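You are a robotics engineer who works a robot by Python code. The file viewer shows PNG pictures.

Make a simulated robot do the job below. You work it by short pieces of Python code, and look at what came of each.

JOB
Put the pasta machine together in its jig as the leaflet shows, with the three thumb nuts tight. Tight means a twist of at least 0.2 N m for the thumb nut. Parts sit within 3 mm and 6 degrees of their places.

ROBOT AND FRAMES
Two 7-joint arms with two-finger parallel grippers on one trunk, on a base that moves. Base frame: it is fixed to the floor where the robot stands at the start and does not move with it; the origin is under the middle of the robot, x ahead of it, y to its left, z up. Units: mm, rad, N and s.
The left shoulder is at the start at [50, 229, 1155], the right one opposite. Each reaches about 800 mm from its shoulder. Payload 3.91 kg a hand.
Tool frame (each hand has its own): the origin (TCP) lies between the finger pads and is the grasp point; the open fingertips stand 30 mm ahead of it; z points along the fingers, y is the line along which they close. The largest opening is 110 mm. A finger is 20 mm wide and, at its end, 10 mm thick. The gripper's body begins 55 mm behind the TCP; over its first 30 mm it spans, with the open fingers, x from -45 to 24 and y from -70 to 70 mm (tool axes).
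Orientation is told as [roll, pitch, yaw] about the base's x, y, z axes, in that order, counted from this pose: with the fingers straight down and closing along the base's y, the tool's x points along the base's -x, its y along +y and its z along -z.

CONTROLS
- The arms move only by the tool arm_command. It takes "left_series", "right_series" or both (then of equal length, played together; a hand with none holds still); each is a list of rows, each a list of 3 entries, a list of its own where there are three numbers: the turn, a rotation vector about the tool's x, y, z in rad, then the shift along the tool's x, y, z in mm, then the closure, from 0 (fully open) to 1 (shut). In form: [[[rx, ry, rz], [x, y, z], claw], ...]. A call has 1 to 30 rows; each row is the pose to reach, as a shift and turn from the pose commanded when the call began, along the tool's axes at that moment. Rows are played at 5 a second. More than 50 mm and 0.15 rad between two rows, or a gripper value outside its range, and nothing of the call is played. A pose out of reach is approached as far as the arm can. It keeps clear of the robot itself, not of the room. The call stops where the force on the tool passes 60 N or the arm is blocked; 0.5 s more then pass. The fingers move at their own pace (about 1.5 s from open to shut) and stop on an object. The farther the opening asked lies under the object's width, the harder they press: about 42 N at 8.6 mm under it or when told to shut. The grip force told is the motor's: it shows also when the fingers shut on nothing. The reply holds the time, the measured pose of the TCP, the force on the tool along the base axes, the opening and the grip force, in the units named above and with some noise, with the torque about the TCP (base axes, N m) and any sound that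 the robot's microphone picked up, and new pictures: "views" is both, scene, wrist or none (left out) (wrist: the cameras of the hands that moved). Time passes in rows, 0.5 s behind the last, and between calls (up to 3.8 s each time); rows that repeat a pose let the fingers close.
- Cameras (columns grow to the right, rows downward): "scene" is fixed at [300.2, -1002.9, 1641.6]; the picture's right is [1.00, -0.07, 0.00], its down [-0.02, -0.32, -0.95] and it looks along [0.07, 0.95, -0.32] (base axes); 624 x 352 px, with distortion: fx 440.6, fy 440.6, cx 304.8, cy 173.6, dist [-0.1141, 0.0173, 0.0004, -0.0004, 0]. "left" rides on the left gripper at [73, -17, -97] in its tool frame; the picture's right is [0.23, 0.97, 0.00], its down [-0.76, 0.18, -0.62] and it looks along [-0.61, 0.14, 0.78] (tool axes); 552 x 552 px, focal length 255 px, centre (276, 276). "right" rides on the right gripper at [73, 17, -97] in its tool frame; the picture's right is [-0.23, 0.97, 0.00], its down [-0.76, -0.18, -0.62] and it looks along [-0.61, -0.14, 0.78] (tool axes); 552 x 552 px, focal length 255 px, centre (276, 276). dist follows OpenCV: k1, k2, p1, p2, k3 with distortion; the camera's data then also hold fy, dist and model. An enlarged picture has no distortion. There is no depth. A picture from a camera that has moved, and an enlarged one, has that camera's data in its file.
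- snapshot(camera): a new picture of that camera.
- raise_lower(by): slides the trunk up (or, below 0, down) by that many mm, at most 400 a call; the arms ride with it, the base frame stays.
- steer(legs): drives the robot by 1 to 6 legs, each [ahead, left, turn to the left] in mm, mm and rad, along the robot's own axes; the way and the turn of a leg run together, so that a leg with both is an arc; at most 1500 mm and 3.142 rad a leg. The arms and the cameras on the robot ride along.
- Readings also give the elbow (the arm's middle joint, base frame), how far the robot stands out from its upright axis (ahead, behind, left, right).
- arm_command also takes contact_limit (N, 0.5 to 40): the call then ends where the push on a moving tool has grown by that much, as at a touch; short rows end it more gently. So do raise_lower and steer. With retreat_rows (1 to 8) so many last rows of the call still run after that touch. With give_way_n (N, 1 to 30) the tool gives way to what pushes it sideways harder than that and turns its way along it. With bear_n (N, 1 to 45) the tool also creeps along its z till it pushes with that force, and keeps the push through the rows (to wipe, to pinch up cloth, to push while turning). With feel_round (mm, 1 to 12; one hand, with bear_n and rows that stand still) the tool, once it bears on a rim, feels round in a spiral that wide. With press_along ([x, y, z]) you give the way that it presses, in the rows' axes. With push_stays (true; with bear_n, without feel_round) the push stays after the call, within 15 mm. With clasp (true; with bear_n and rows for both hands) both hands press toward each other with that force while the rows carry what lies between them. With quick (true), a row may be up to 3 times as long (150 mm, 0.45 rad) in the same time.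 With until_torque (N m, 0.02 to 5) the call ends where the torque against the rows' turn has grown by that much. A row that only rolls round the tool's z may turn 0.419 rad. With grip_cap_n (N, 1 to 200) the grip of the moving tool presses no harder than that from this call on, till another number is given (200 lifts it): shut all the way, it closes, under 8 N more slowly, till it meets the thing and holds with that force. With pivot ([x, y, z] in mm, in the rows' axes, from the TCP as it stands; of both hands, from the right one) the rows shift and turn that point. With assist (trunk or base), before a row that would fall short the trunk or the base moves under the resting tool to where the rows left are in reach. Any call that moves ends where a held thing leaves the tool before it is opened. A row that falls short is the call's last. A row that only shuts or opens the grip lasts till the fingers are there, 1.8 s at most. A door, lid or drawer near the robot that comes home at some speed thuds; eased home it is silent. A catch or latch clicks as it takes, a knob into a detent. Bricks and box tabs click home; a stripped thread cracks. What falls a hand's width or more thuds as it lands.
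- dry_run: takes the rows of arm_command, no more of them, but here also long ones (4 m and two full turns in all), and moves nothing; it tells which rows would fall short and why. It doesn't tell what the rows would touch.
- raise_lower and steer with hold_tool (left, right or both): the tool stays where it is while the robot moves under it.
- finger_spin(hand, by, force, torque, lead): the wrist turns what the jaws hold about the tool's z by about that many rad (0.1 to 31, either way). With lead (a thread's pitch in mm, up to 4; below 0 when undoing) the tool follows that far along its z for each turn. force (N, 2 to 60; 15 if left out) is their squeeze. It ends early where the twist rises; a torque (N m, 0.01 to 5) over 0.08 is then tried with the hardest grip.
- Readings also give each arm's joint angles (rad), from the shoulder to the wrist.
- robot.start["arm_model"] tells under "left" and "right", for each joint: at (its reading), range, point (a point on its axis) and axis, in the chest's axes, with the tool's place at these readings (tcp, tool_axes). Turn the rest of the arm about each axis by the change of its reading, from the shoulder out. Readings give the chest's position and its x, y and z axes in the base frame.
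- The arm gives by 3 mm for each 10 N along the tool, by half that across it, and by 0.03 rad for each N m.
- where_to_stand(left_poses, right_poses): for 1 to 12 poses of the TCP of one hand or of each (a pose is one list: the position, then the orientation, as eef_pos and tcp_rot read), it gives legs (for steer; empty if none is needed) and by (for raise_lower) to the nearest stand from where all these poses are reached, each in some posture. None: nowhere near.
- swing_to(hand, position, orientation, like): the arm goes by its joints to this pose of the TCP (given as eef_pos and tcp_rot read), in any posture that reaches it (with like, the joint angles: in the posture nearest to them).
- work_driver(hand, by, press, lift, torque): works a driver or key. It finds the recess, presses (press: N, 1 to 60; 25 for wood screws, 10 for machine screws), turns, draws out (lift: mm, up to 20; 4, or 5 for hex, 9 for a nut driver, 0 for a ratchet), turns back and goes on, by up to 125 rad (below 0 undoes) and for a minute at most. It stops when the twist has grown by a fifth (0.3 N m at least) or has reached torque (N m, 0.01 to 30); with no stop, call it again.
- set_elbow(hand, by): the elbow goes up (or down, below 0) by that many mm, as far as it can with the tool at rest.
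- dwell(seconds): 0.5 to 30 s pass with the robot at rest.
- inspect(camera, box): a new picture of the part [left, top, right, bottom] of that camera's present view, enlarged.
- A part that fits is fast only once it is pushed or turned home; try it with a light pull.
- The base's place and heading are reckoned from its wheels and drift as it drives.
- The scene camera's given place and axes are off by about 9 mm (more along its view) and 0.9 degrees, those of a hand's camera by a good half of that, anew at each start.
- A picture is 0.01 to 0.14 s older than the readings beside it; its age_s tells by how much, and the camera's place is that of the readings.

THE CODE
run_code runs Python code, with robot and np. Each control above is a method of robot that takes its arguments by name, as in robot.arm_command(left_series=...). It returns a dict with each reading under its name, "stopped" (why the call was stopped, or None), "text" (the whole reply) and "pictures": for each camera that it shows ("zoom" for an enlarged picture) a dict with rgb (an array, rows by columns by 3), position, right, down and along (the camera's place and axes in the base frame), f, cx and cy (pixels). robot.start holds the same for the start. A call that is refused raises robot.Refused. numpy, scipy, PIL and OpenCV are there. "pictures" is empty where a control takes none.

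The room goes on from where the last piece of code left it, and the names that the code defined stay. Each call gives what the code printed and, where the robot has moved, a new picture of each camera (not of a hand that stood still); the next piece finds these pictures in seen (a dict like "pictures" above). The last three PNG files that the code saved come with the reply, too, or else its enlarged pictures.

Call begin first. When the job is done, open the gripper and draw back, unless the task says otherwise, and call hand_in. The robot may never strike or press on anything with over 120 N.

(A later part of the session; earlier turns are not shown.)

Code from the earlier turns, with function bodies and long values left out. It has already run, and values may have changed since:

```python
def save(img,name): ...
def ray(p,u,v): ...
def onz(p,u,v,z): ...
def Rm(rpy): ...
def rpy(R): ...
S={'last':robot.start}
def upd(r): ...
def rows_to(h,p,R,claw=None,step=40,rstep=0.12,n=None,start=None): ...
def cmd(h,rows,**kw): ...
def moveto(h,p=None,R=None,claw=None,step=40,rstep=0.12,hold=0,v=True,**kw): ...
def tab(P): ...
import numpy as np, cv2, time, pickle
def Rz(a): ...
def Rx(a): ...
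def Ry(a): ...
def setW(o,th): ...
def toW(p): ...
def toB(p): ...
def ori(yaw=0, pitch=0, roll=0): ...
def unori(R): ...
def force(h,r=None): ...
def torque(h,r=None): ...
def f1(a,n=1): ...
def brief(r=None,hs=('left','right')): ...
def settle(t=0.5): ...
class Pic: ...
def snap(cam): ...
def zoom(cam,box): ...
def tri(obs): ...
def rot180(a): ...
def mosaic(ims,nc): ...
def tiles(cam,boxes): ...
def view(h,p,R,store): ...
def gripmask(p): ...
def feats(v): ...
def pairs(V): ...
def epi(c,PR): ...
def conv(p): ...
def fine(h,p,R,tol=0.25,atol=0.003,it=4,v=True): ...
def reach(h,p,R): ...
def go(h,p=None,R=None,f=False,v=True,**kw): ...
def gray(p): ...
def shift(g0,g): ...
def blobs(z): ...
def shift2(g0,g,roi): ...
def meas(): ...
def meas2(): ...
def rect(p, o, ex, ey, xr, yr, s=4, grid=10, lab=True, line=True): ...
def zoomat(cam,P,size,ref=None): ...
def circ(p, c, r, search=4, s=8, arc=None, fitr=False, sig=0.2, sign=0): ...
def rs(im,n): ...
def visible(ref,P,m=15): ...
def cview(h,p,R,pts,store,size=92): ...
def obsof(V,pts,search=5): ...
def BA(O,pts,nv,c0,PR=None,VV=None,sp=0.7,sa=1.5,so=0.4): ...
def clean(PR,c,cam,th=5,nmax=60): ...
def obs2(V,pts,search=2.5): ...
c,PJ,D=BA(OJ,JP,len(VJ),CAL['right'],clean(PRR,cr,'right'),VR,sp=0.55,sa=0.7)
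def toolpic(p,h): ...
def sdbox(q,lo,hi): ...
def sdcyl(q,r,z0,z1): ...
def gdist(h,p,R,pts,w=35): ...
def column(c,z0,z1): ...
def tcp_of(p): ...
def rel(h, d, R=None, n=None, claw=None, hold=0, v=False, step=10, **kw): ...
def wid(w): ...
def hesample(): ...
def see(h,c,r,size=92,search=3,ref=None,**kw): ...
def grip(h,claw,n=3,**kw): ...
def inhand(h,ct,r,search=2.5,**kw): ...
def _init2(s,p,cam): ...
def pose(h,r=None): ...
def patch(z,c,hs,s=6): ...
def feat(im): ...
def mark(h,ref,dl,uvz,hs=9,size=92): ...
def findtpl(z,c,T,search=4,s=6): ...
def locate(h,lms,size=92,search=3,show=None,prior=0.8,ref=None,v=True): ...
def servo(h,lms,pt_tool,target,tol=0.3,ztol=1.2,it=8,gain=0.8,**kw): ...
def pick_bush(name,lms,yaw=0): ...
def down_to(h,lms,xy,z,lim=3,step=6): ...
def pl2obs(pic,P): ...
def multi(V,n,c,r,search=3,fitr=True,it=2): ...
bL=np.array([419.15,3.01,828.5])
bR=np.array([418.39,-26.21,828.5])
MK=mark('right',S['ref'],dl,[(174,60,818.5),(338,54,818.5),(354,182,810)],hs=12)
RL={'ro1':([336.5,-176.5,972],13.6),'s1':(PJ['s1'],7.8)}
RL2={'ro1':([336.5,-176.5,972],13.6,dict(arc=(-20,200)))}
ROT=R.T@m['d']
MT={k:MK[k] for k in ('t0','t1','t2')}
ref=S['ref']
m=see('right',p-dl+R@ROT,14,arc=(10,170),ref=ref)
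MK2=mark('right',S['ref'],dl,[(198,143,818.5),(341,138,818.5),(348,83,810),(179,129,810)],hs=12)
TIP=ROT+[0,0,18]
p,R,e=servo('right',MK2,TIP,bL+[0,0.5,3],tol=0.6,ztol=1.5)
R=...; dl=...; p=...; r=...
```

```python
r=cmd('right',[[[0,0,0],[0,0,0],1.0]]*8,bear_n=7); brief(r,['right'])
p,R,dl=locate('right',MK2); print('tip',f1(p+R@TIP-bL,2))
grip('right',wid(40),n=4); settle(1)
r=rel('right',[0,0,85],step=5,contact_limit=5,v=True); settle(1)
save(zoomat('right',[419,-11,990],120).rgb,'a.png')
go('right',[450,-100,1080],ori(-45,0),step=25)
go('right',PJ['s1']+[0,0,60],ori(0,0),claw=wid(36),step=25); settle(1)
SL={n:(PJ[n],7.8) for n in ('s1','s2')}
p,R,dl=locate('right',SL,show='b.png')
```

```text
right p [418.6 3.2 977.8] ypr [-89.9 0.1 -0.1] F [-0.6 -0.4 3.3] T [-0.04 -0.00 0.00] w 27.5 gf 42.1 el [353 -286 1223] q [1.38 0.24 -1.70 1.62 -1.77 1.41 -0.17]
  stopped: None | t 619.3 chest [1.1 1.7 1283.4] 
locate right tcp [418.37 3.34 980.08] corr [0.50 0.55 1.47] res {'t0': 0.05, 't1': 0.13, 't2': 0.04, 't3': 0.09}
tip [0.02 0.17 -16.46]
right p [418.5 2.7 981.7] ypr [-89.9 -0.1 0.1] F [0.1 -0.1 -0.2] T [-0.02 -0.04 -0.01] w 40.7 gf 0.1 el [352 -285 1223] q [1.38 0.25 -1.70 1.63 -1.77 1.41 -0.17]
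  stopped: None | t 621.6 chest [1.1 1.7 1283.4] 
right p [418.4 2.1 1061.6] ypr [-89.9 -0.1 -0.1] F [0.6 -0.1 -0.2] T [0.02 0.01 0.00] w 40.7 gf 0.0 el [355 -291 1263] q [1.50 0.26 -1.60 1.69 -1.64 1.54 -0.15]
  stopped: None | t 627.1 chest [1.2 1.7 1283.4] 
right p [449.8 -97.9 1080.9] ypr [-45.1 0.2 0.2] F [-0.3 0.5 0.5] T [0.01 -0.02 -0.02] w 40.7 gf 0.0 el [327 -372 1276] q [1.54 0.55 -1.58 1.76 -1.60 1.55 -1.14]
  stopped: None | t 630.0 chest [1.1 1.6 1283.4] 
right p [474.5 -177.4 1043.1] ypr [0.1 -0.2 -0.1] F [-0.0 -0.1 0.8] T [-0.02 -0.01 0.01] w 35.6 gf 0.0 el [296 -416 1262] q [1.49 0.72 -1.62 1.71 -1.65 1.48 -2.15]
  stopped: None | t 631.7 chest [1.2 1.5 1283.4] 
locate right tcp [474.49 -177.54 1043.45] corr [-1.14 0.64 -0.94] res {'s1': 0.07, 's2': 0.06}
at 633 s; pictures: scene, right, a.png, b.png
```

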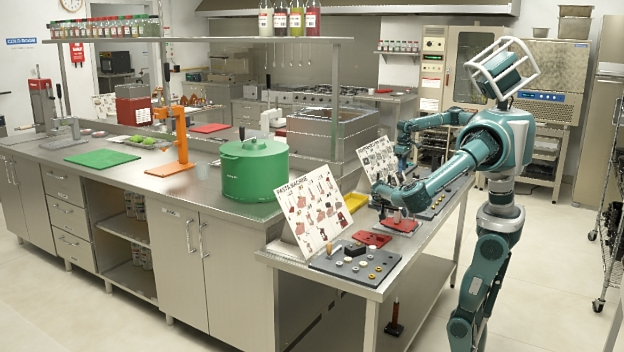

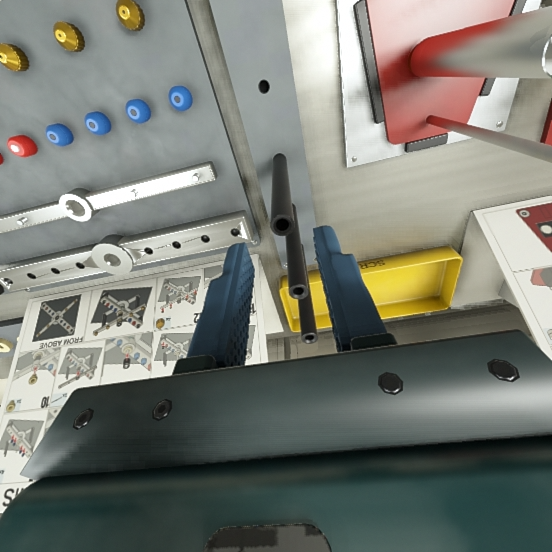

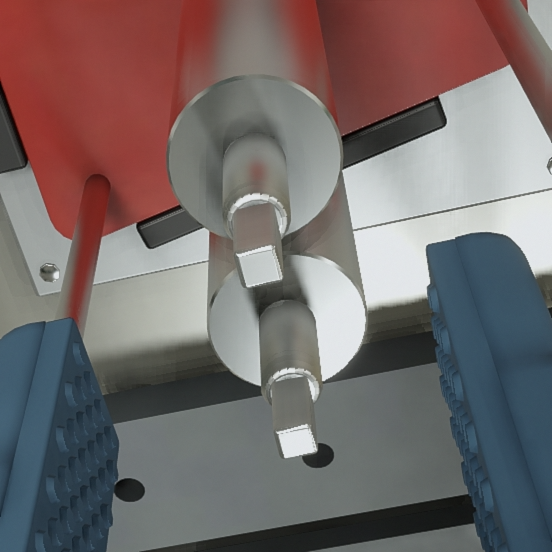

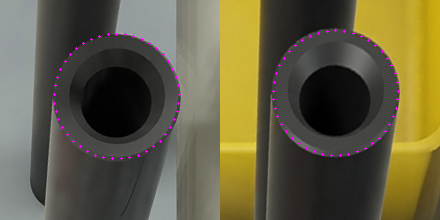

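```python
go('left',[410,160,1000],ori(-90,45),step=15)
go('left',[410,170,1085],ori(-90,45),step=15)
def pick_spacer(n):
    c=PJ[n]; L={n:(c,7.8)}
    go('right',c+[0,0,55],ori(0,0),claw=wid(36),step=25); settle(.5)
    down_to('right',L,c,c[2]+2)
    p,R,e=servo('right',L,np.zeros(3),c,tol=0.8,ztol=2,it=4)
    grip('right',1.0,grip_cap_n=35); settle(.5)
    p,R,dl=locate('right',L); ref=S['ref']
    m1=see('right',c-dl,7.8,ref=ref); print('top rel',f1(m1['d'],2))
    m=see('right',np.array([c[0],c[1],822])-dl,8,arc=(100,260),ref=ref); print('bottom rim',f1(m['d'],2)); B=R.T@m['d']; print(f1(B,2))
    r=rel('right',[0,0,30],step=2,contact_limit=10,v=True)
    if r['stopped']: raise RuntimeError('lift stopped')
    r=rel('right',[0,0,40],step=5,contact_limit=10,v=True); settle(.5)
    ref=snap('right'); p,R=tcp_of(ref)
    m2=see('right',p+R@B,8,arc=(100,260),ref=ref); print('rim in tool',f1(R.T@m2['d'],2))
    save(np.hstack([rs(m1['ov'],300),rs(m['ov'],300),rs(m2['ov'],300)]),'a.png')
    return B
B=pick_spacer('s1')
```

```text
left p [409.1 159.7 1000.5] ypr [-89.6 44.9 -0.3] F [0.5 -0.9 -0.2] T [0.03 -0.00 -0.02] w 109.2 gf 0.0 el [182 491 1173] q [0.83 1.06 -1.14 1.89 1.83 -0.96 -1.03]
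  stopped: None | t 634.2 chest [1.2 1.7 1283.4] 
left p [410.9 169.6 1085.4] ypr [-90.0 44.9 -0.2] F [-0.1 -0.6 -0.4] T [0.01 -0.00 0.00] w 109.2 gf 0.0 el [180 501 1212] q [0.99 1.13 -1.08 1.97 1.94 -1.10 -0.93]
  stopped: None | t 635.9 chest [1.1 1.6 1283.0] 
right p [477.6 -175.7 1037.5] ypr [-0.1 -0.1 -0.2] F [-0.4 0.7 0.0] T [-0.04 0.00 0.00] w 35.6 gf 0.0 el [299 -415 1259] q [1.48 0.71 -1.62 1.70 -1.66 1.47 -2.15]
  stopped: None | t 636.6 chest [1.2 1.7 1283.1] 
locate right tcp [476.67 -176.82 1038.95] corr [0.92 -0.91 0.55] res {'s1': 0.05}
  err [-1.16 -0.96 -0.18] corr [0.05 0.91 -0.11]
  err [-0.14 -0.24 -0.60] corr [0.32 1.62 -0.01]
right p [476.2 -175.4 984.0] ypr [-0.1 -0.1 -0.2] F [0.0 -0.1 0.2] T [0.02 0.01 0.03] w 15.1 gf 32.6 el [302 -408 1243] q [1.40 0.68 -1.68 1.65 -1.73 1.37 -2.15]
  stopped: None | t 643.1 chest [2.8 0.1 1284.8] 
locate right tcp [476.22 -176.80 984.29] corr [0.19 0.63 0.05] res {'s1': 0.02}
top rel [0.05 0.67 -0.66]
bottom rim [0.77 -0.57 -162.29]
[-1.28 0.03 162.29]
right p [476.1 -176.4 1015.5] ypr [-0.1 -0.1 -0.2] F [0.3 0.7 -1.3] T [-0.01 0.01 0.01] w 15.1 gf 32.5 el [298 -417 1252] q [1.45 0.70 -1.65 1.69 -1.69 1.42 -2.14]
  stopped: None | t 647.0 chest [2.8 0.1 1284.8] 
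right p [475.0 -176.1 1055.1] ypr [-0.1 -0.1 -0.1] F [0.6 0.2 -1.0] T [0.00 0.01 -0.01] w 15.1 gf 32.5 el [301 -418 1271] q [1.51 0.72 -1.61 1.71 -1.63 1.50 -2.14]
  stopped: None | t 649.0 chest [2.6 0.1 1284.8] 
rim in tool [-1.32 0.27 162.29]
at 650 s; pictures: scene, right, left, a.png
```

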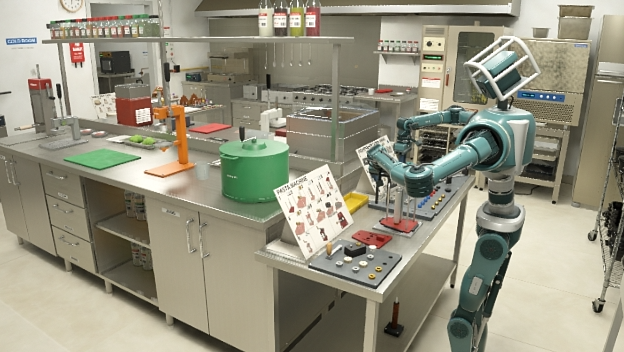

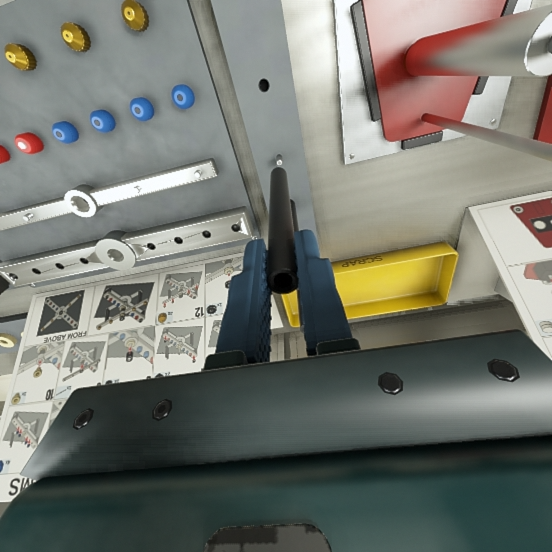

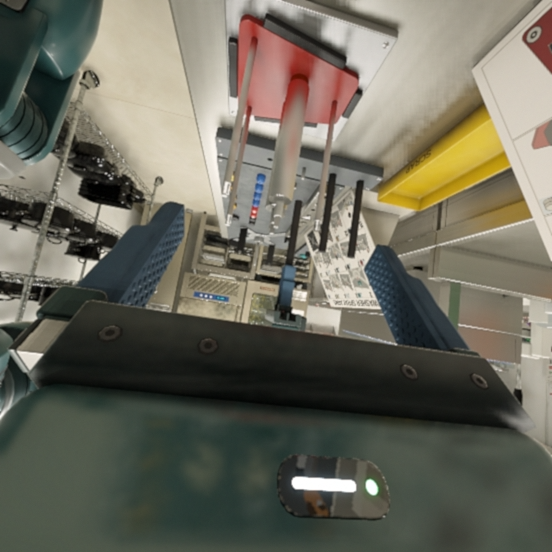

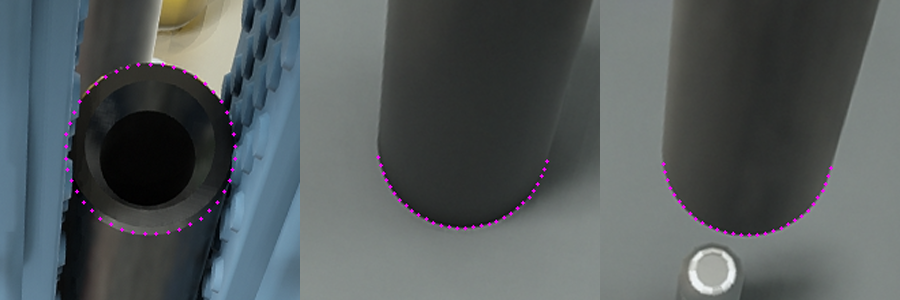

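```python
go('right',[476,-176,1195],ori(0,0),step=20)
go('right',[490,-12,1190],ori(0,0),step=20); settle(1)
RT={n:(PJ[n],2.85) for n in ('rL','rR','rF')}
p,R,dl=locate('right',RT,show='a.png')
```

```text
right p [478.6 -176.1 1194.9] ypr [-0.1 0.3 0.2] F [0.9 0.1 -1.0] T [0.02 0.03 0.01] w 15.1 gf 32.9 el [295 -413 1329] q [1.74 0.70 -1.49 1.66 -1.42 1.74 -2.15]
  stopped: None | t 651.6 chest [2.8 0.1 1284.6] 
right p [485.4 -13.2 1189.1] ypr [0.5 0.2 0.0] F [-0.1 -0.6 -0.2] T [0.03 -0.00 0.04] w 15.1 gf 32.1 el [351 -279 1334] q [1.73 0.23 -1.49 1.39 -1.44 1.71 -1.97]
  stopped: None | t 653.9 chest [2.7 -0.3 1284.6] 
locate right tcp [485.62 -12.60 1189.40] corr [0.16 0.83 -0.09] res {'rR': 0.15, 'rF': 0.17}
at 655 s; pictures: scene, right, a.png
```

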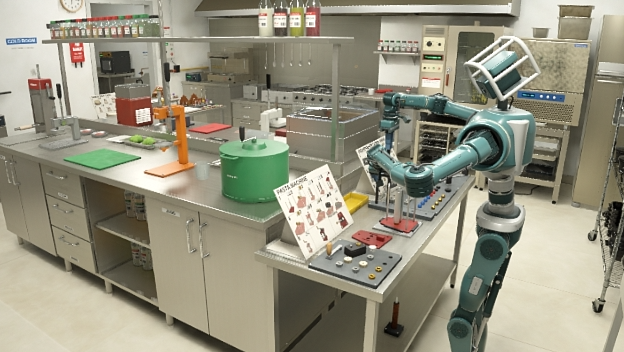

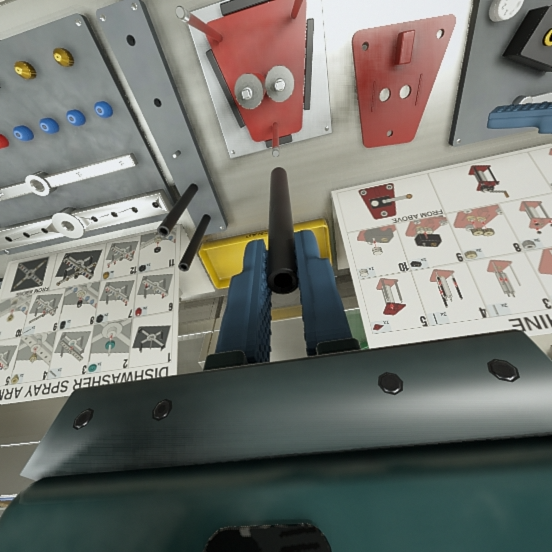

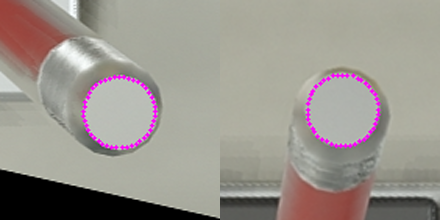

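```python
def relearn(h,ref,dl,L,search=4):
    out={};ims=[]
    for n,val in L.items():
        c,r=val[:2]; kw=val[2] if len(val)>2 else {}
        m=see(h,np.array(c)-dl,r,ref=ref,search=search,**kw); out[n]=(m['c']+dl,r,kw); ims.append(rs(m['ov'],200)); print('  ',n,f1(m['c']+dl,2),'moved',f1(m['c']+dl-c,2))
    save(np.hstack(ims),'marks.png'); return out
p,R,dl=locate('right',{'rF':RT['rF']})
LM=relearn('right',S['ref'],dl,{'hL':(PJ['hL'],8.3),'hR':(PJ['hR'],8.3),'roL':(bL+[0,0,150],13.7),'roR':(bR+[0,0,150],13.7)})
B=np.array([-1.3,0.2,162.3])
rel('right',[0,0,0],R=ori(0,0)@R.T,n=2)
p,R,e=servo('right',LM,B,PJ['rF']+[0,0,4],tol=0.7,ztol=1.5)
save(rot180(zoomat('left',PJ['rF'],60).rgb),'a.png')
```

```text
locate right tcp [485.54 -12.47 1189.46] corr [0.08 0.96 -0.03] res {'rF': 0.03}
   hL [475.11 188.72 808.72] moved [-0.40 0.44 0.00]
   hR [472.32 159.01 808.70] moved [-0.40 0.48 0.00]
   roL [419.91 4.01 978.50] moved [0.76 1.00 0.00]
   roR [419.15 -25.81 978.50] moved [0.76 0.40 0.00]
  err [-13.60 1.72 -22.62] corr [-0.33 0.51 0.34]
  err [-1.42 -0.27 0.10] corr [-1.43 -0.06 1.07]
  err [-0.33 0.29 0.40] corr [-0.36 -0.52 -1.01]
at 659 s; pictures: scene, right, marks.png, a.png
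```

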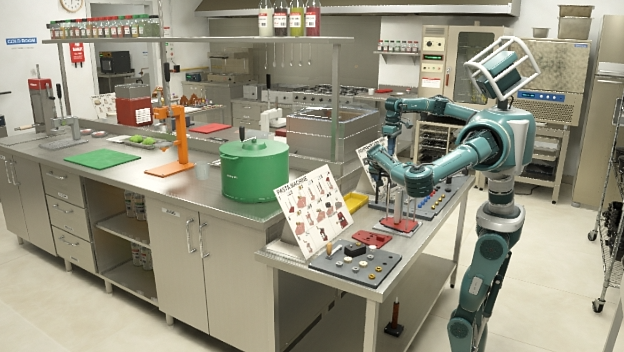

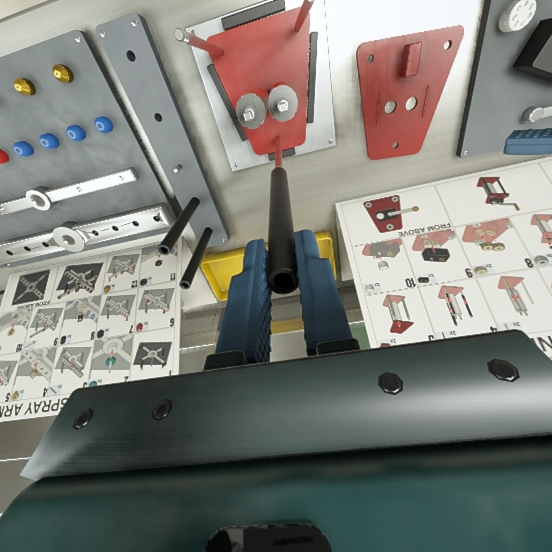

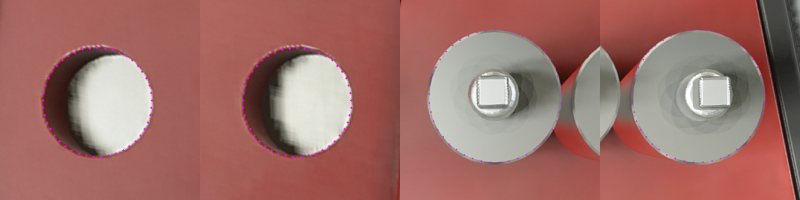

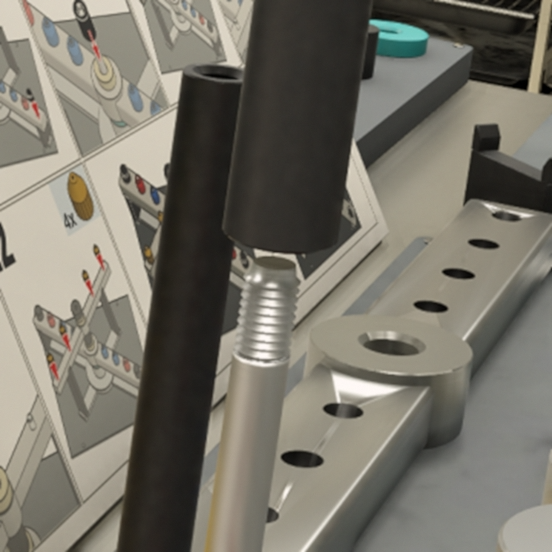

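```python
def slide(h,dz,step=2,lim=5):
    r=rel(h,[0,0,-dz],step=step,contact_limit=lim); settle(.5); brief(None,[h]); return r
r=slide('right',25,1.5)
if not r['stopped']:
    for k in range(3):
        p,R,dl=locate('right',{k_:LM[k_] for k_ in ('hL','hR')})
        r=slide('right',50,3)
        if r['stopped']: break
```

```text
right p [471.8 -11.7 1141.6] ypr [-0.1 -0.2 -0.2] F [-0.1 0.1 -0.2] T [0.01 -0.02 -0.03] w 15.1 gf 32.4 el [356 -284 1314] q [1.67 0.25 -1.55 1.48 -1.48 1.62 -1.91]
  stopped: None | t 663.7 chest [2.8 0.1 1284.9] 
locate right tcp [472.07 -11.19 1142.66] corr [-0.23 0.83 0.28] res {'hL': 0.02, 'hR': 0.03}
right p [473.1 -10.9 1092.3] ypr [-0.1 -0.2 -0.2] F [0.4 -0.5 -0.1] T [-0.02 -0.03 0.04] w 15.1 gf 32.9 el [356 -283 1289] q [1.59 0.25 -1.61 1.49 -1.55 1.55 -1.90]
  stopped: None | t 668.0 chest [2.8 0.1 1284.9] 
locate right tcp [472.34 -11.35 1092.59] corr [0.76 0.73 0.42] res {'hL': 0.04, 'hR': 0.05}
right p [473.3 -11.0 1041.2] ypr [-0.1 -0.2 -0.3] F [0.6 -1.0 0.0] T [-0.05 -0.03 0.00] w 15.1 gf 32.3 el [356 -285 1265] q [1.51 0.25 -1.66 1.48 -1.62 1.47 -1.91]
  stopped: None | t 672.4 chest [2.8 0.0 1284.9] 
locate right tcp [472.45 -11.12 1041.99] corr [-0.59 -0.04 -0.18] res {'hL': 0.03, 'hR': 0.05}
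right p [473.2 -10.8 990.9] ypr [-0.2 -0.2 0.1] F [1.0 -2.5 0.2] T [-0.02 -0.04 0.02] w 15.1 gf 32.9 el [352 -282 1237] q [1.43 0.23 -1.71 1.43 -1.68 1.39 -1.92]
  stopped: None | t 676.6 chest [2.9 -0.2 1284.9]
at 677 s; pictures: scene, right, 1537_zoom.png, 1541_zoom.png, 1542_zoom.png
```

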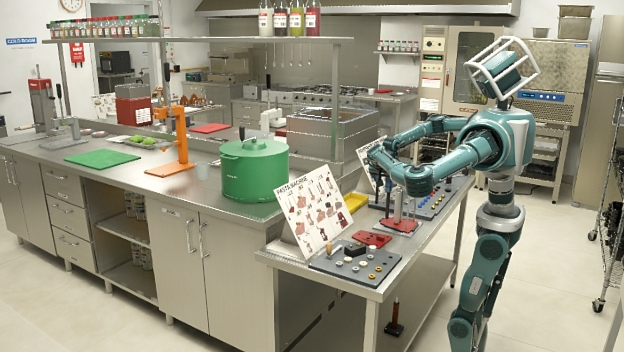

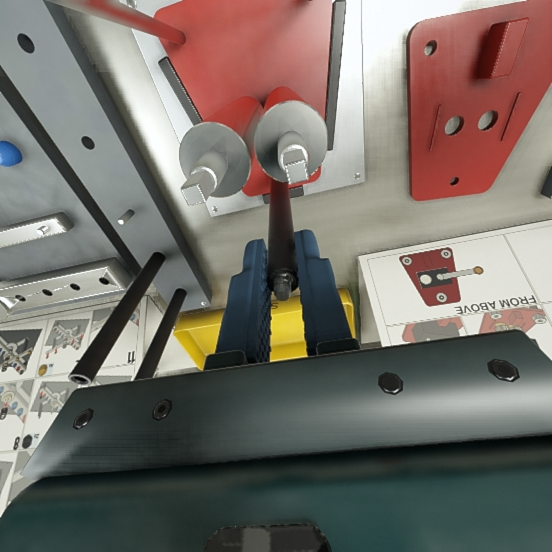

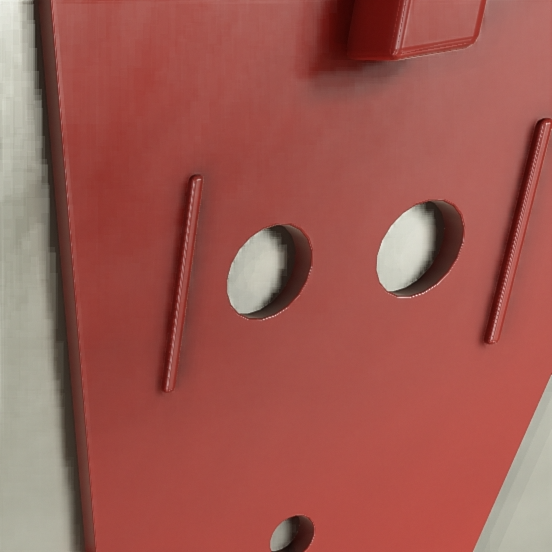

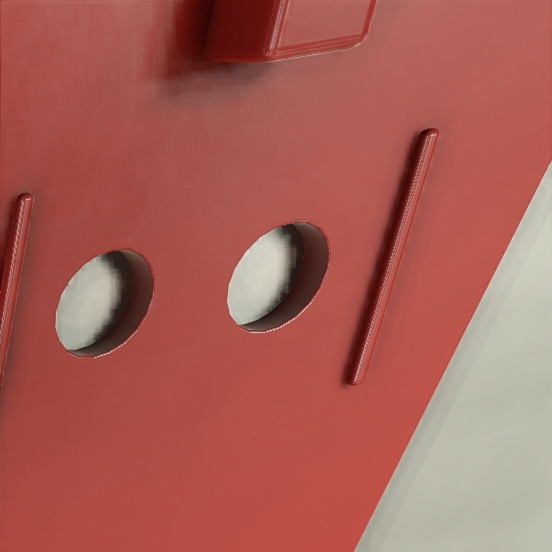

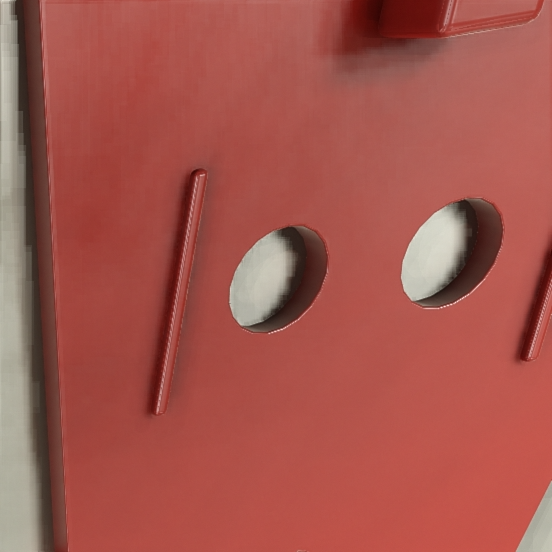

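```python
def seat_release(h,dz,w,up=70,lim=6):
    r=slide(h,dz,1,lim); print('seated at z',pose(h)[0][2])
    grip(h,wid(w),n=4)
    r=rel(h,[0,0,up],step=5,contact_limit=5,v=True)
    if r['stopped']: raise RuntimeError('touch on the way up')
seat_release('right',14,30,up=80)
settle(.5); save(zoomat('right',PJ['rF']-[0,0,15],92).rgb,'c.png')
go('right',[520,-150,1070],ori(0,0),step=25)
B=pick_spacer('s2')
```

```text
right p [471.9 -10.5 978.7] ypr [-0.2 -0.1 0.2] F [1.3 -0.5 3.9] T [-0.01 -0.01 0.03] w 15.1 gf 32.4 el [353 -281 1233] q [1.41 0.23 -1.72 1.42 -1.70 1.37 -1.92]
  stopped: None | t 680.3 chest [2.6 0.0 1284.9] 
seated at z 978.7
right p [473.5 -10.3 984.2] ypr [-0.1 -0.1 0.1] F [-0.0 -0.1 0.1] T [-0.00 0.04 0.01] w 30.0 gf 0.1 el [351 -280 1234] q [1.42 0.23 -1.71 1.43 -1.70 1.37 -1.92]
  stopped: None | t 682.6 chest [2.7 0.0 1284.9] 
right p [473.7 -10.4 1058.2] ypr [-0.2 -0.2 0.1] F [0.0 -0.4 -0.6] T [0.01 -0.01 0.00] w 30.0 gf 0.1 el [358 -287 1274] q [1.53 0.25 -1.64 1.49 -1.60 1.49 -1.90]
  stopped: None | t 687.1 chest [2.8 0.1 1284.9] 
right p [520.1 -150.8 1069.6] ypr [-0.1 -0.2 0.1] F [0.2 0.5 -0.4] T [0.01 0.02 0.03] w 30.0 gf 0.0 el [322 -379 1278] q [1.55 0.56 -1.62 1.49 -1.58 1.51 -2.21]
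  stopped: None | t 689.4 chest [2.8 0.4 1284.9] 
right p [536.9 -175.8 1038.9] ypr [-0.1 -0.0 -0.5] F [0.1 -0.9 0.1] T [0.01 -0.02 -0.01] w 36.1 gf 0.2 el [320 -382 1265] q [1.50 0.58 -1.64 1.41 -1.62 1.46 -2.31]
  stopped: None | t 690.4 chest [2.7 0.2 1284.9] 
locate right tcp [536.08 -176.34 1038.98] corr [-0.81 0.34 -0.45] res {'s2': 0.03}
  err [0.33 -0.80 -2.38] corr [0.22 -0.12 0.20]
  err [0.61 0.40 1.25] corr [-1.73 -0.76 -1.34]
right p [536.3 -176.6 981.9] ypr [-0.2 0.1 -0.5] F [-0.1 0.1 0.0] T [0.01 0.02 0.03] w 14.9 gf 34.4 el [319 -376 1237] q [1.40 0.55 -1.67 1.35 -1.68 1.36 -2.32]
  stopped: None | t 696.9 chest [2.8 0.1 1284.9] 
locate right tcp [535.85 -176.69 981.54] corr [-1.77 -0.65 -1.38] res {'s2': 0.08}
top rel [0.46 0.44 1.20]
bottom rim [0.34 -0.08 -159.54]
[-0.51 0.84 159.54]
right p [537.1 -175.6 1012.6] ypr [-0.2 0.1 -0.5] F [0.8 0.3 -0.5] T [0.03 -0.02 0.01] w 14.9 gf 35.0 el [320 -378 1252] q [1.45 0.57 -1.65 1.39 -1.65 1.41 -2.31]
  stopped: None | t 700.9 chest [2.8 0.1 1284.9] 
right p [536.1 -177.7 1052.3] ypr [-0.2 0.1 -0.5] F [0.4 0.2 -0.8] T [0.03 -0.02 0.03] w 14.9 gf 34.7 el [317 -384 1271] q [1.52 0.59 -1.62 1.42 -1.61 1.49 -2.30]
  stopped: None | t 703.0 chest [2.8 0.1 1284.9] 
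rim in tool [-0.55 0.80 159.54]
at 703 s; pictures: scene, right, c.png, a.png
```

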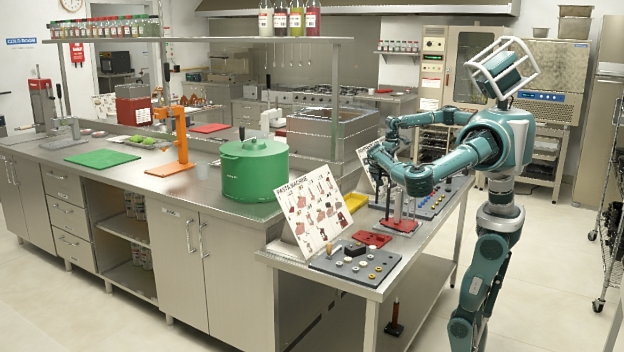

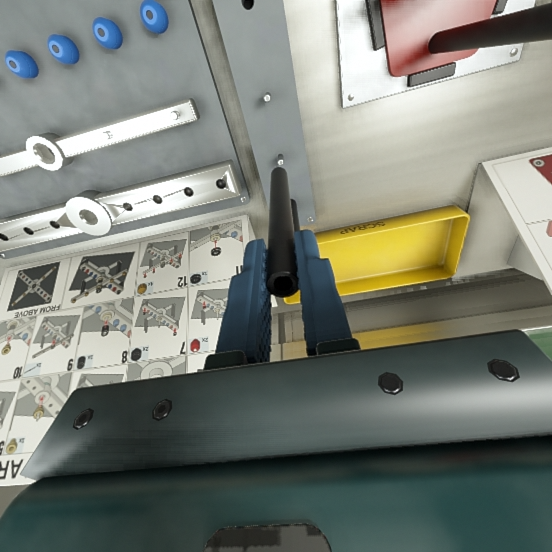

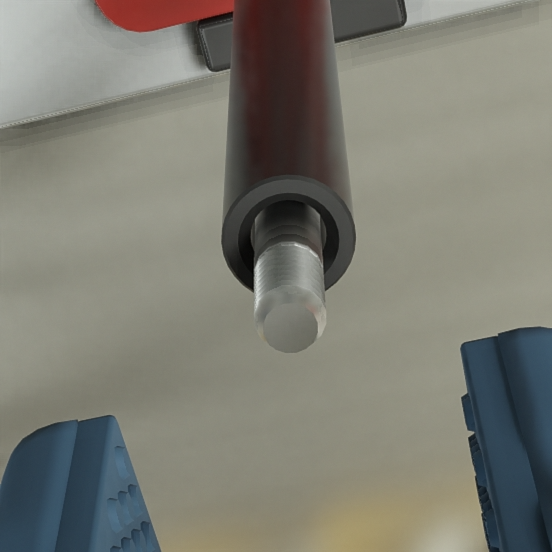

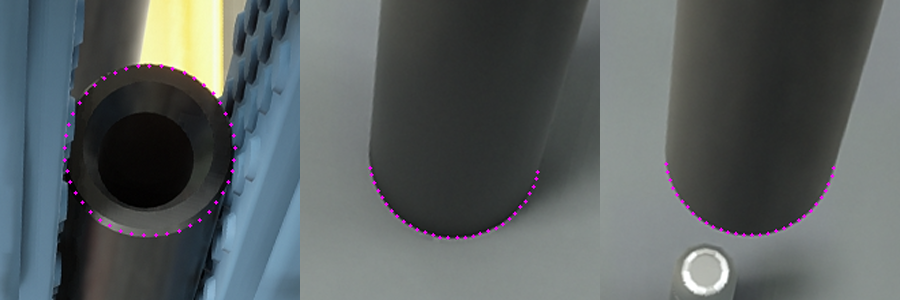

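```python
rel('left',[0,30,10])
def spacer_over(n,B):
    c=PJ[n]; p=pose('right')[0]
    go('right',[p[0],p[1],1195],ori(0,0),step=20)
    go('right',[c[0]+16,c[1],1192],ori(0,0),step=20); settle(1)
    p,R,dl=locate('right',{n:RT[n]},show='b.png')
    o='rR' if n=='rL' else 'rL'
    L={'hL':(PJ['hL'],8.3),'hR':(PJ['hR'],8.3),o:RT[o]}
    LM=relearn('right',S['ref'],dl,L)
    rel('right',[0,0,0],R=ori(0,0)@R.T,n=2)
    p,R,e=servo('right',LM,B,c+[0,0,4],tol=0.7,ztol=1.5)
    save(rot180(zoomat('left',c,60).rgb),'a.png')
    return LM
LM=spacer_over('rL',B+[0,0,1])
```

```text
right p [536.2 -177.0 1194.7] ypr [0.3 -0.2 0.1] F [0.0 0.3 -0.4] T [0.01 -0.02 0.04] w 14.9 gf 34.6 el [317 -378 1330] q [1.75 0.56 -1.52 1.37 -1.45 1.74 -2.33]
  stopped: None | t 707.2 chest [2.6 0.1 1284.9] 
right p [374.0 37.4 1190.5] ypr [0.1 0.2 0.0] F [-0.3 -0.9 -1.5] T [0.05 -0.01 0.01] w 14.9 gf 35.3 el [354 -261 1353] q [1.78 0.17 -1.49 1.72 -1.35 1.65 -1.58]
  stopped: None | t 710.4 chest [2.7 0.2 1284.9] 
locate right tcp [375.15 36.71 1189.15] corr [-1.41 -0.75 -0.26] res {'rL': 0.06}
   hL [475.11 187.80 808.72] moved [-0.40 -0.48 0.00]
   hR [472.40 158.09 808.70] moved [-0.32 -0.44 0.00]
   rR [360.18 -61.21 1000.89] moved [0.76 0.36 0.00]
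  err [-17.21 -0.33 -24.94] corr [0.81 -0.88 -1.82]
  err [-0.93 0.03 0.21] corr [0.95 -1.47 -1.00]
  err [0.27 0.92 0.62] corr [0.69 -0.58 -1.57]
  err [0.99 -0.20 0.58] corr [0.69 -1.34 -1.06]
  err [-0.84 -0.09 0.54] corr [1.06 -0.34 -0.98]
  err [0.64 -0.43 0.48] corr [0.82 0.06 -2.47]
  err [-0.13 0.60 1.11] corr [0.34 -1.67 -1.21]
at 722 s; pictures: scene, right, left, b.png, marks.png, a.png
```

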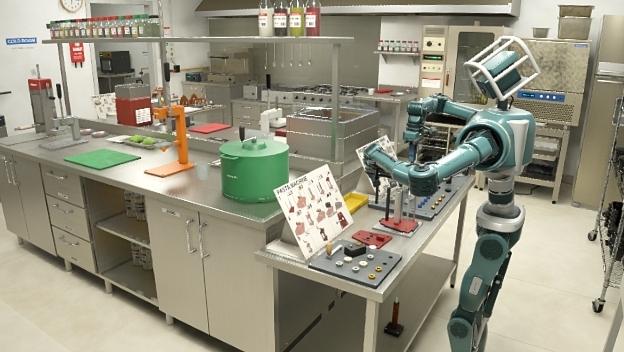

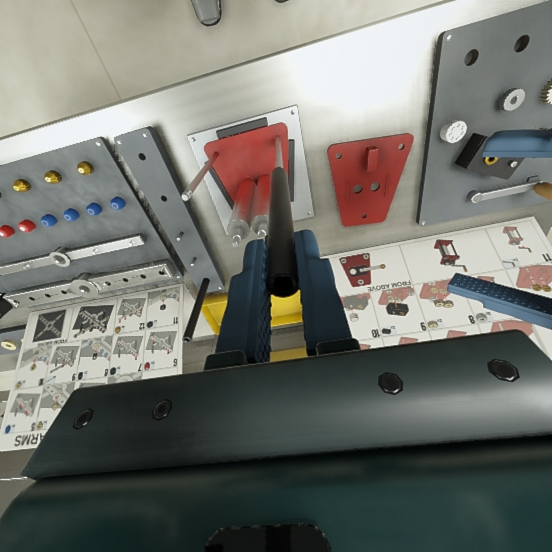

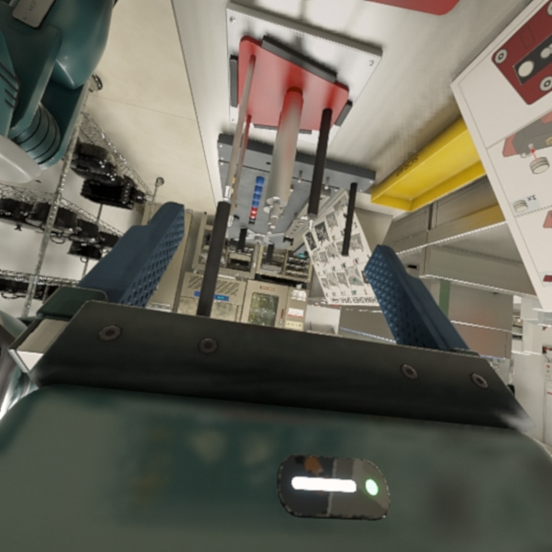

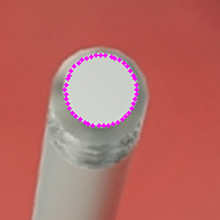

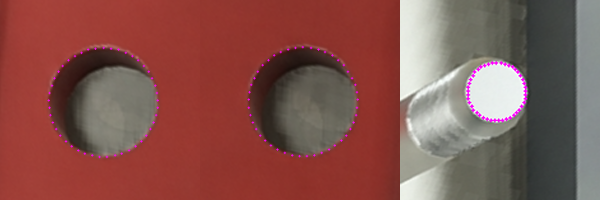

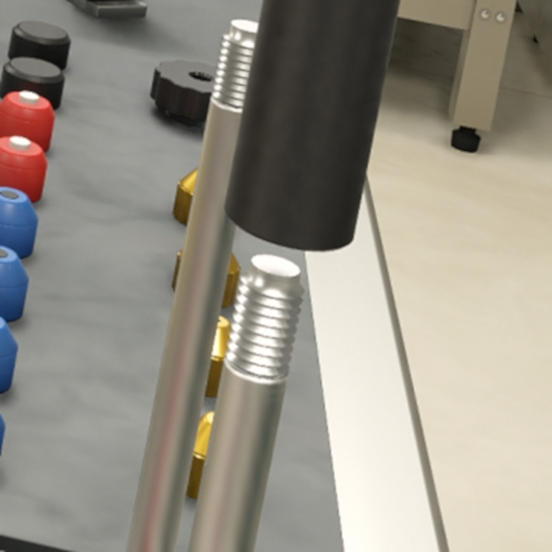

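```python
def spacer_down():
    r=slide('right',25,1.5)
    if r['stopped']: raise RuntimeError('stopped at entry')
    while pose('right')[0][2]>995:
        r=slide('right',min(50,pose('right')[0][2]-988),3)
        if r['stopped']: raise RuntimeError('stopped sliding')
    seat_release('right',pose('right')[0][2]-974,30,up=85)
spacer_down()
settle(.5); save(zoomat('right',PJ['rL']-[0,0,15],92).rgb,'c.png')
go('right',[400,-20,1090],ori(0,0),step=25)
go('right',[590,-170,1070],ori(0,0),step=25)
B=pick_spacer('s3')
```

```text
right p [357.3 37.8 1140.6] ypr [0.1 0.2 0.0] F [0.5 0.0 -0.7] T [-0.04 -0.05 -0.01] w 14.9 gf 34.7 el [357 -264 1328] q [1.71 0.17 -1.56 1.81 -1.44 1.57 -1.50]
  stopped: None | t 726.0 chest [2.8 0.1 1284.9] 
right p [357.7 37.8 1092.7] ypr [0.1 0.1 0.1] F [-0.1 -0.3 -0.2] T [-0.01 0.00 0.00] w 14.9 gf 35.2 el [362 -261 1306] q [1.64 0.17 -1.65 1.82 -1.52 1.49 -1.50]
  stopped: None | t 730.3 chest [2.8 0.1 1284.9] 
right p [360.0 38.3 1041.1] ypr [-0.5 0.2 0.1] F [-0.8 0.8 -0.7] T [0.12 0.11 0.02] w 14.9 gf 34.9 el [362 -262 1280] q [1.56 0.16 -1.73 1.80 -1.62 1.41 -1.49]
  stopped: None | t 734.5 chest [2.7 0.2 1284.9] 
right p [358.2 38.7 991.5] ypr [-0.5 0.5 -0.2] F [0.3 0.4 -1.0] T [-0.01 0.02 -0.01] w 14.9 gf 34.8 el [359 -252 1255] q [1.48 0.14 -1.81 1.76 -1.72 1.35 -1.49]
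  stopped: None | t 738.8 chest [2.8 0.1 1284.9] 
right p [359.3 37.9 977.8] ypr [-0.5 0.5 -0.2] F [0.5 -0.5 -0.7] T [0.02 0.03 -0.01] w 14.9 gf 34.7 el [362 -251 1246] q [1.46 0.14 -1.83 1.75 -1.74 1.33 -1.49]
  stopped: stopped in row 18 (right hand): the force on the tool changed by as much as was asked; the commanded pose now lies on the row's line, as far along as the tool got | t 743.0 chest [2.6 0.1 1284.8] {'stopped in row 18 (right hand)': "the force on the tool changed by as much as was asked; the commanded pose now lies on the row's line, as far along as the tool got"}
right p [358.9 37.9 979.7] ypr [-0.5 0.3 -0.1] F [-0.2 0.7 -0.7] T [0.07 -0.01 0.03] w 14.9 gf 34.5 el [358 -251 1246] q [1.46 0.14 -1.83 1.75 -1.74 1.33 -1.49]
  stopped: None | t 743.5 chest [2.8 0.2 1284.9] 
seated at z 979.7
right p [359.0 37.8 979.7] ypr [-0.5 0.3 -0.1] F [0.1 -0.1 -0.1] T [0.02 -0.02 0.02] w 29.9 gf 0.0 el [358 -251 1246] q [1.46 0.14 -1.83 1.75 -1.74 1.33 -1.49]
  stopped: None | t 744.7 chest [2.8 0.1 1284.9] 
right p [357.2 38.7 1065.1] ypr [-0.5 0.3 -0.1] F [-0.1 -1.1 -0.1] T [-0.00 0.04 0.01] w 29.9 gf 0.1 el [359 -260 1291] q [1.59 0.17 -1.69 1.82 -1.58 1.45 -1.48]
  stopped: None | t 748.7 chest [2.7 0.2 1284.9] 
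right p [402.7 -20.1 1088.9] ypr [-0.0 -0.2 -0.2] F [-0.4 0.5 0.2] T [0.01 0.01 0.01] w 29.9 gf 0.1 el [350 -312 1303] q [1.63 0.35 -1.66 1.81 -1.53 1.49 -1.69]
  stopped: None | t 750.5 chest [2.7 0.2 1284.9] 
right p [588.7 -169.1 1066.7] ypr [0.2 0.1 0.2] F [0.8 0.6 0.3] T [-0.01 0.02 0.02] w 29.9 gf 0.0 el [338 -339 1282] q [1.56 0.43 -1.66 1.10 -1.53 1.49 -2.48]
  stopped: None | t 753.0 chest [2.8 0.1 1284.9] 
right p [597.0 -175.4 1038.9] ypr [0.2 0.1 0.2] F [0.0 0.3 0.6] T [0.00 -0.05 0.00] w 36.0 gf 0.1 el [342 -333 1266] q [1.51 0.41 -1.67 1.03 -1.55 1.44 -2.52]
  stopped: None | t 753.7 chest [2.8 0.0 1284.9] 
locate right tcp [595.76 -175.93 1039.88] corr [-1.36 -1.10 -0.59] res {'s3': 0.06}
  err [-0.35 2.59 -2.62] corr [0.01 -0.19 0.03]
  err [-0.62 -0.87 -1.67] corr [-0.15 0.13 -0.14]
  err [-0.45 0.98 -0.21] corr [0.07 0.27 0.01]
  err [0.14 0.16 -0.30] corr [0.66 0.23 0.51]
right p [596.3 -176.3 984.5] ypr [0.2 0.2 0.2] F [0.1 0.0 0.0] T [-0.04 -0.02 -0.02] w 15.2 gf 32.2 el [343 -322 1238] q [1.42 0.38 -1.69 0.97 -1.59 1.35 -2.55]
  stopped: None | t 763.1 chest [2.8 0.1 1284.9] 
locate right tcp [596.00 -176.79 983.07] corr [0.63 -0.23 0.55] res {'s3': 0.03}
top rel [0.18 0.64 -0.34]
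bottom rim [0.42 1.04 -161.07]
[-0.45 0.46 161.08]
right p [596.5 -174.7 1012.9] ypr [0.2 0.2 0.2] F [-0.2 -0.9 0.4] T [-0.02 -0.01 -0.01] w 15.2 gf 31.8 el [344 -330 1255] q [1.47 0.40 -1.68 1.01 -1.57 1.40 -2.53]
  stopped: None | t 767.1 chest [2.8 0.1 1284.9] 
right p [595.7 -176.0 1051.5] ypr [0.2 0.1 0.2] F [0.5 -0.1 -0.4] T [0.01 -0.01 0.00] w 15.2 gf 32.4 el [344 -332 1275] q [1.55 0.41 -1.69 1.04 -1.52 1.45 -2.52]
  stopped: None | t 769.4 chest [2.7 0.0 1284.9] 
rim in tool [-0.49 0.54 161.08]
at 770 s; pictures: scene, right, c.png, a.png
```

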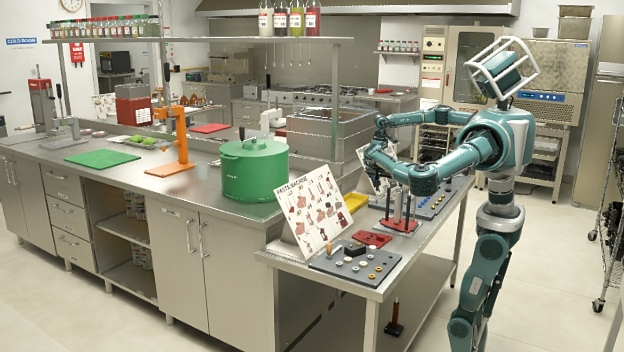

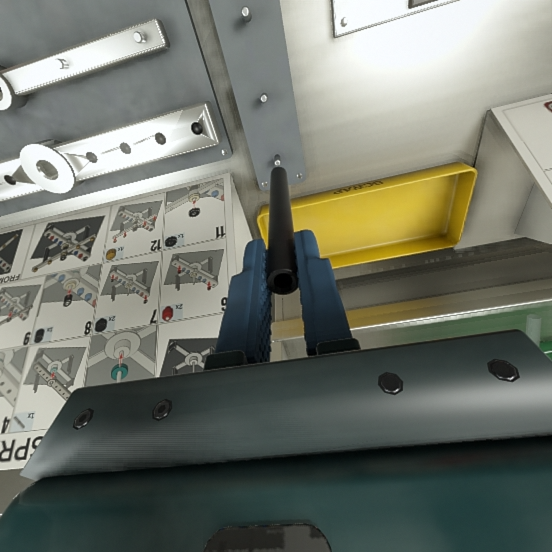

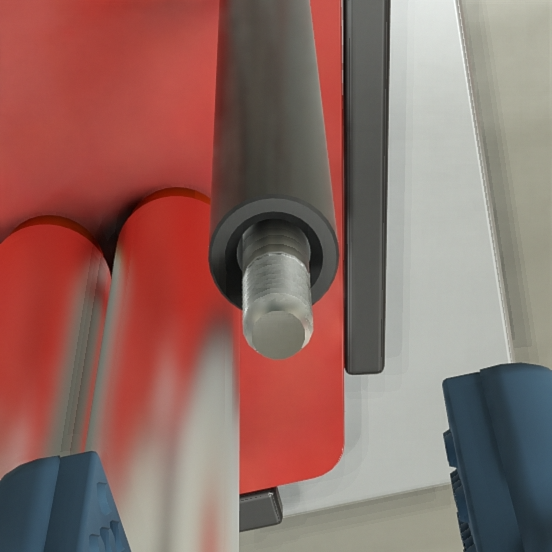

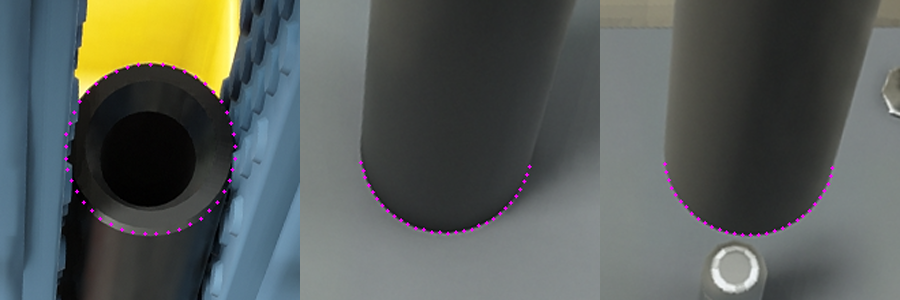

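```python
LM=spacer_over('rR',B)
p,R,dl=locate('right',LM); e=PJ['rR']-(p+R@B); print(f1(e,2))
if np.hypot(*e[:2])<1.0:
    spacer_down(); settle(.5); save(zoomat('right',PJ['rR']-[0,0,15],92).rgb,'c.png')
```

```text
right p [596.9 -175.3 1197.8] ypr [-0.2 -0.5 -0.1] F [0.2 -1.7 -0.3] T [0.01 0.02 -0.01] w 15.2 gf 31.9 el [342 -322 1344] q [1.77 0.38 -1.61 0.96 -1.44 1.71 -2.55]
  stopped: None | t 771.8 chest [2.6 0.1 1284.9] 
right p [373.3 -60.8 1189.1] ypr [0.2 0.4 -0.3] F [-0.2 0.5 -0.5] T [-0.01 -0.03 0.03] w 15.2 gf 32.5 el [327 -358 1358] q [1.84 0.49 -1.55 1.96 -1.30 1.62 -1.67]
  stopped: None | t 774.8 chest [2.0 0.7 1286.3] 
locate right tcp [373.21 -62.61 1187.86] corr [-1.26 -0.51 -0.25] res {'rR': 0.05}
   hL [474.51 187.36 808.72] moved [-1.00 -0.92 0.00]
   hR [471.80 157.65 808.70] moved [-0.92 -0.88 0.00]
   rL [358.80 37.67 1001.04] moved [-0.56 -0.44 0.00]
  err [-14.54 -0.87 -23.27] corr [0.17 0.94 0.34]
  err [-0.87 -0.37 2.27] corr [-0.48 -0.47 -0.06]
  err [0.57 -0.62 -0.06] corr [0.12 0.13 -0.76]
  err [-0.47 1.27 -1.04] corr [-0.73 0.14 0.04]
  err [-0.46 1.23 -1.05] corr [-0.77 0.18 0.04]
  err [0.12 0.31 0.49] corr [-0.22 0.58 -0.36]
locate right tcp [358.90 -62.76 1165.50] corr [-0.21 0.57 -0.33] res {'hL': 0.12, 'hR': 0.04, 'rL': 0.15}
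[0.11 0.32 -3.54]
right p [359.5 -61.2 1141.0] ypr [0.1 0.1 0.1] F [0.4 -0.4 -0.6] T [-0.05 -0.02 0.01] w 15.2 gf 32.2 el [330 -359 1338] q [1.75 0.50 -1.61 2.04 -1.41 1.54 -1.61]
  stopped: None | t 789.0 chest [2.1 0.6 1286.3] 
right p [357.8 -61.0 1091.5] ypr [0.1 0.1 0.1] F [-0.1 0.3 -0.8] T [-0.02 -0.03 0.03] w 15.2 gf 32.3 el [330 -359 1309] q [1.67 0.50 -1.68 2.05 -1.53 1.48 -1.60]
  stopped: None | t 793.4 chest [2.1 0.6 1286.3] 
right p [359.4 -60.7 1042.2] ypr [0.1 0.2 -0.1] F [1.2 -2.5 0.5] T [-0.12 -0.06 0.02] w 15.2 gf 32.3 el [335 -353 1285] q [1.59 0.48 -1.77 2.04 -1.64 1.40 -1.58]
  stopped: None | t 797.8 chest [2.9 0.9 1282.8] 
right p [358.6 -62.0 989.8] ypr [0.1 0.1 0.1] F [1.4 -2.2 -0.4] T [-0.02 -0.02 0.03] w 15.2 gf 32.3 el [334 -351 1256] q [1.50 0.47 -1.84 2.00 -1.76 1.32 -1.58]
  stopped: None | t 802.2 chest [3.0 0.9 1282.8] 
right p [359.0 -60.8 979.0] ypr [0.1 0.1 0.1] F [0.0 -0.4 0.5] T [-0.05 -0.02 -0.01] w 15.2 gf 32.1 el [336 -349 1252] q [1.48 0.46 -1.85 1.98 -1.78 1.31 -1.59]
  stopped: stopped in row 16 (right hand): the force on the tool changed by as much as was asked; the commanded pose now lies on the row's line, as far along as the tool got | t 805.9 chest [2.7 1.2 1282.7] {'stopped in row 16 (right hand)': "the force on the tool changed by as much as was asked; the commanded pose now lies on the row's line, as far along as the tool got"}
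right p [359.0 -60.8 979.0] ypr [0.1 0.1 0.1] F [0.2 -0.1 -0.2] T [-0.04 -0.00 0.01] w 15.2 gf 32.1 el [335 -349 1252] q [1.48 0.46 -1.85 1.98 -1.78 1.31 -1.59]
  stopped: None | t 806.4 chest [2.8 1.2 1282.8] 
seated at z 979.0
right p [359.5 -61.0 981.3] ypr [0.1 0.1 0.1] F [0.2 -0.1 -0.0] T [-0.01 -0.02 0.00] w 30.2 gf 0.0 el [335 -349 1254] q [1.48 0.46 -1.85 1.98 -1.78 1.31 -1.59]
  stopped: None | t 808.4 chest [2.8 1.2 1282.8] 
right p [358.8 -59.4 1066.4] ypr [0.1 0.1 0.1] F [-0.7 0.1 -0.3] T [0.03 -0.01 0.04] w 30.2 gf 0.0 el [336 -358 1294] q [1.62 0.49 -1.72 2.05 -1.59 1.44 -1.59]
  stopped: None | t 812.1 chest [2.7 1.3 1282.8]
at 813 s; pictures: scene, right, marks.png, a.png, c.png
```

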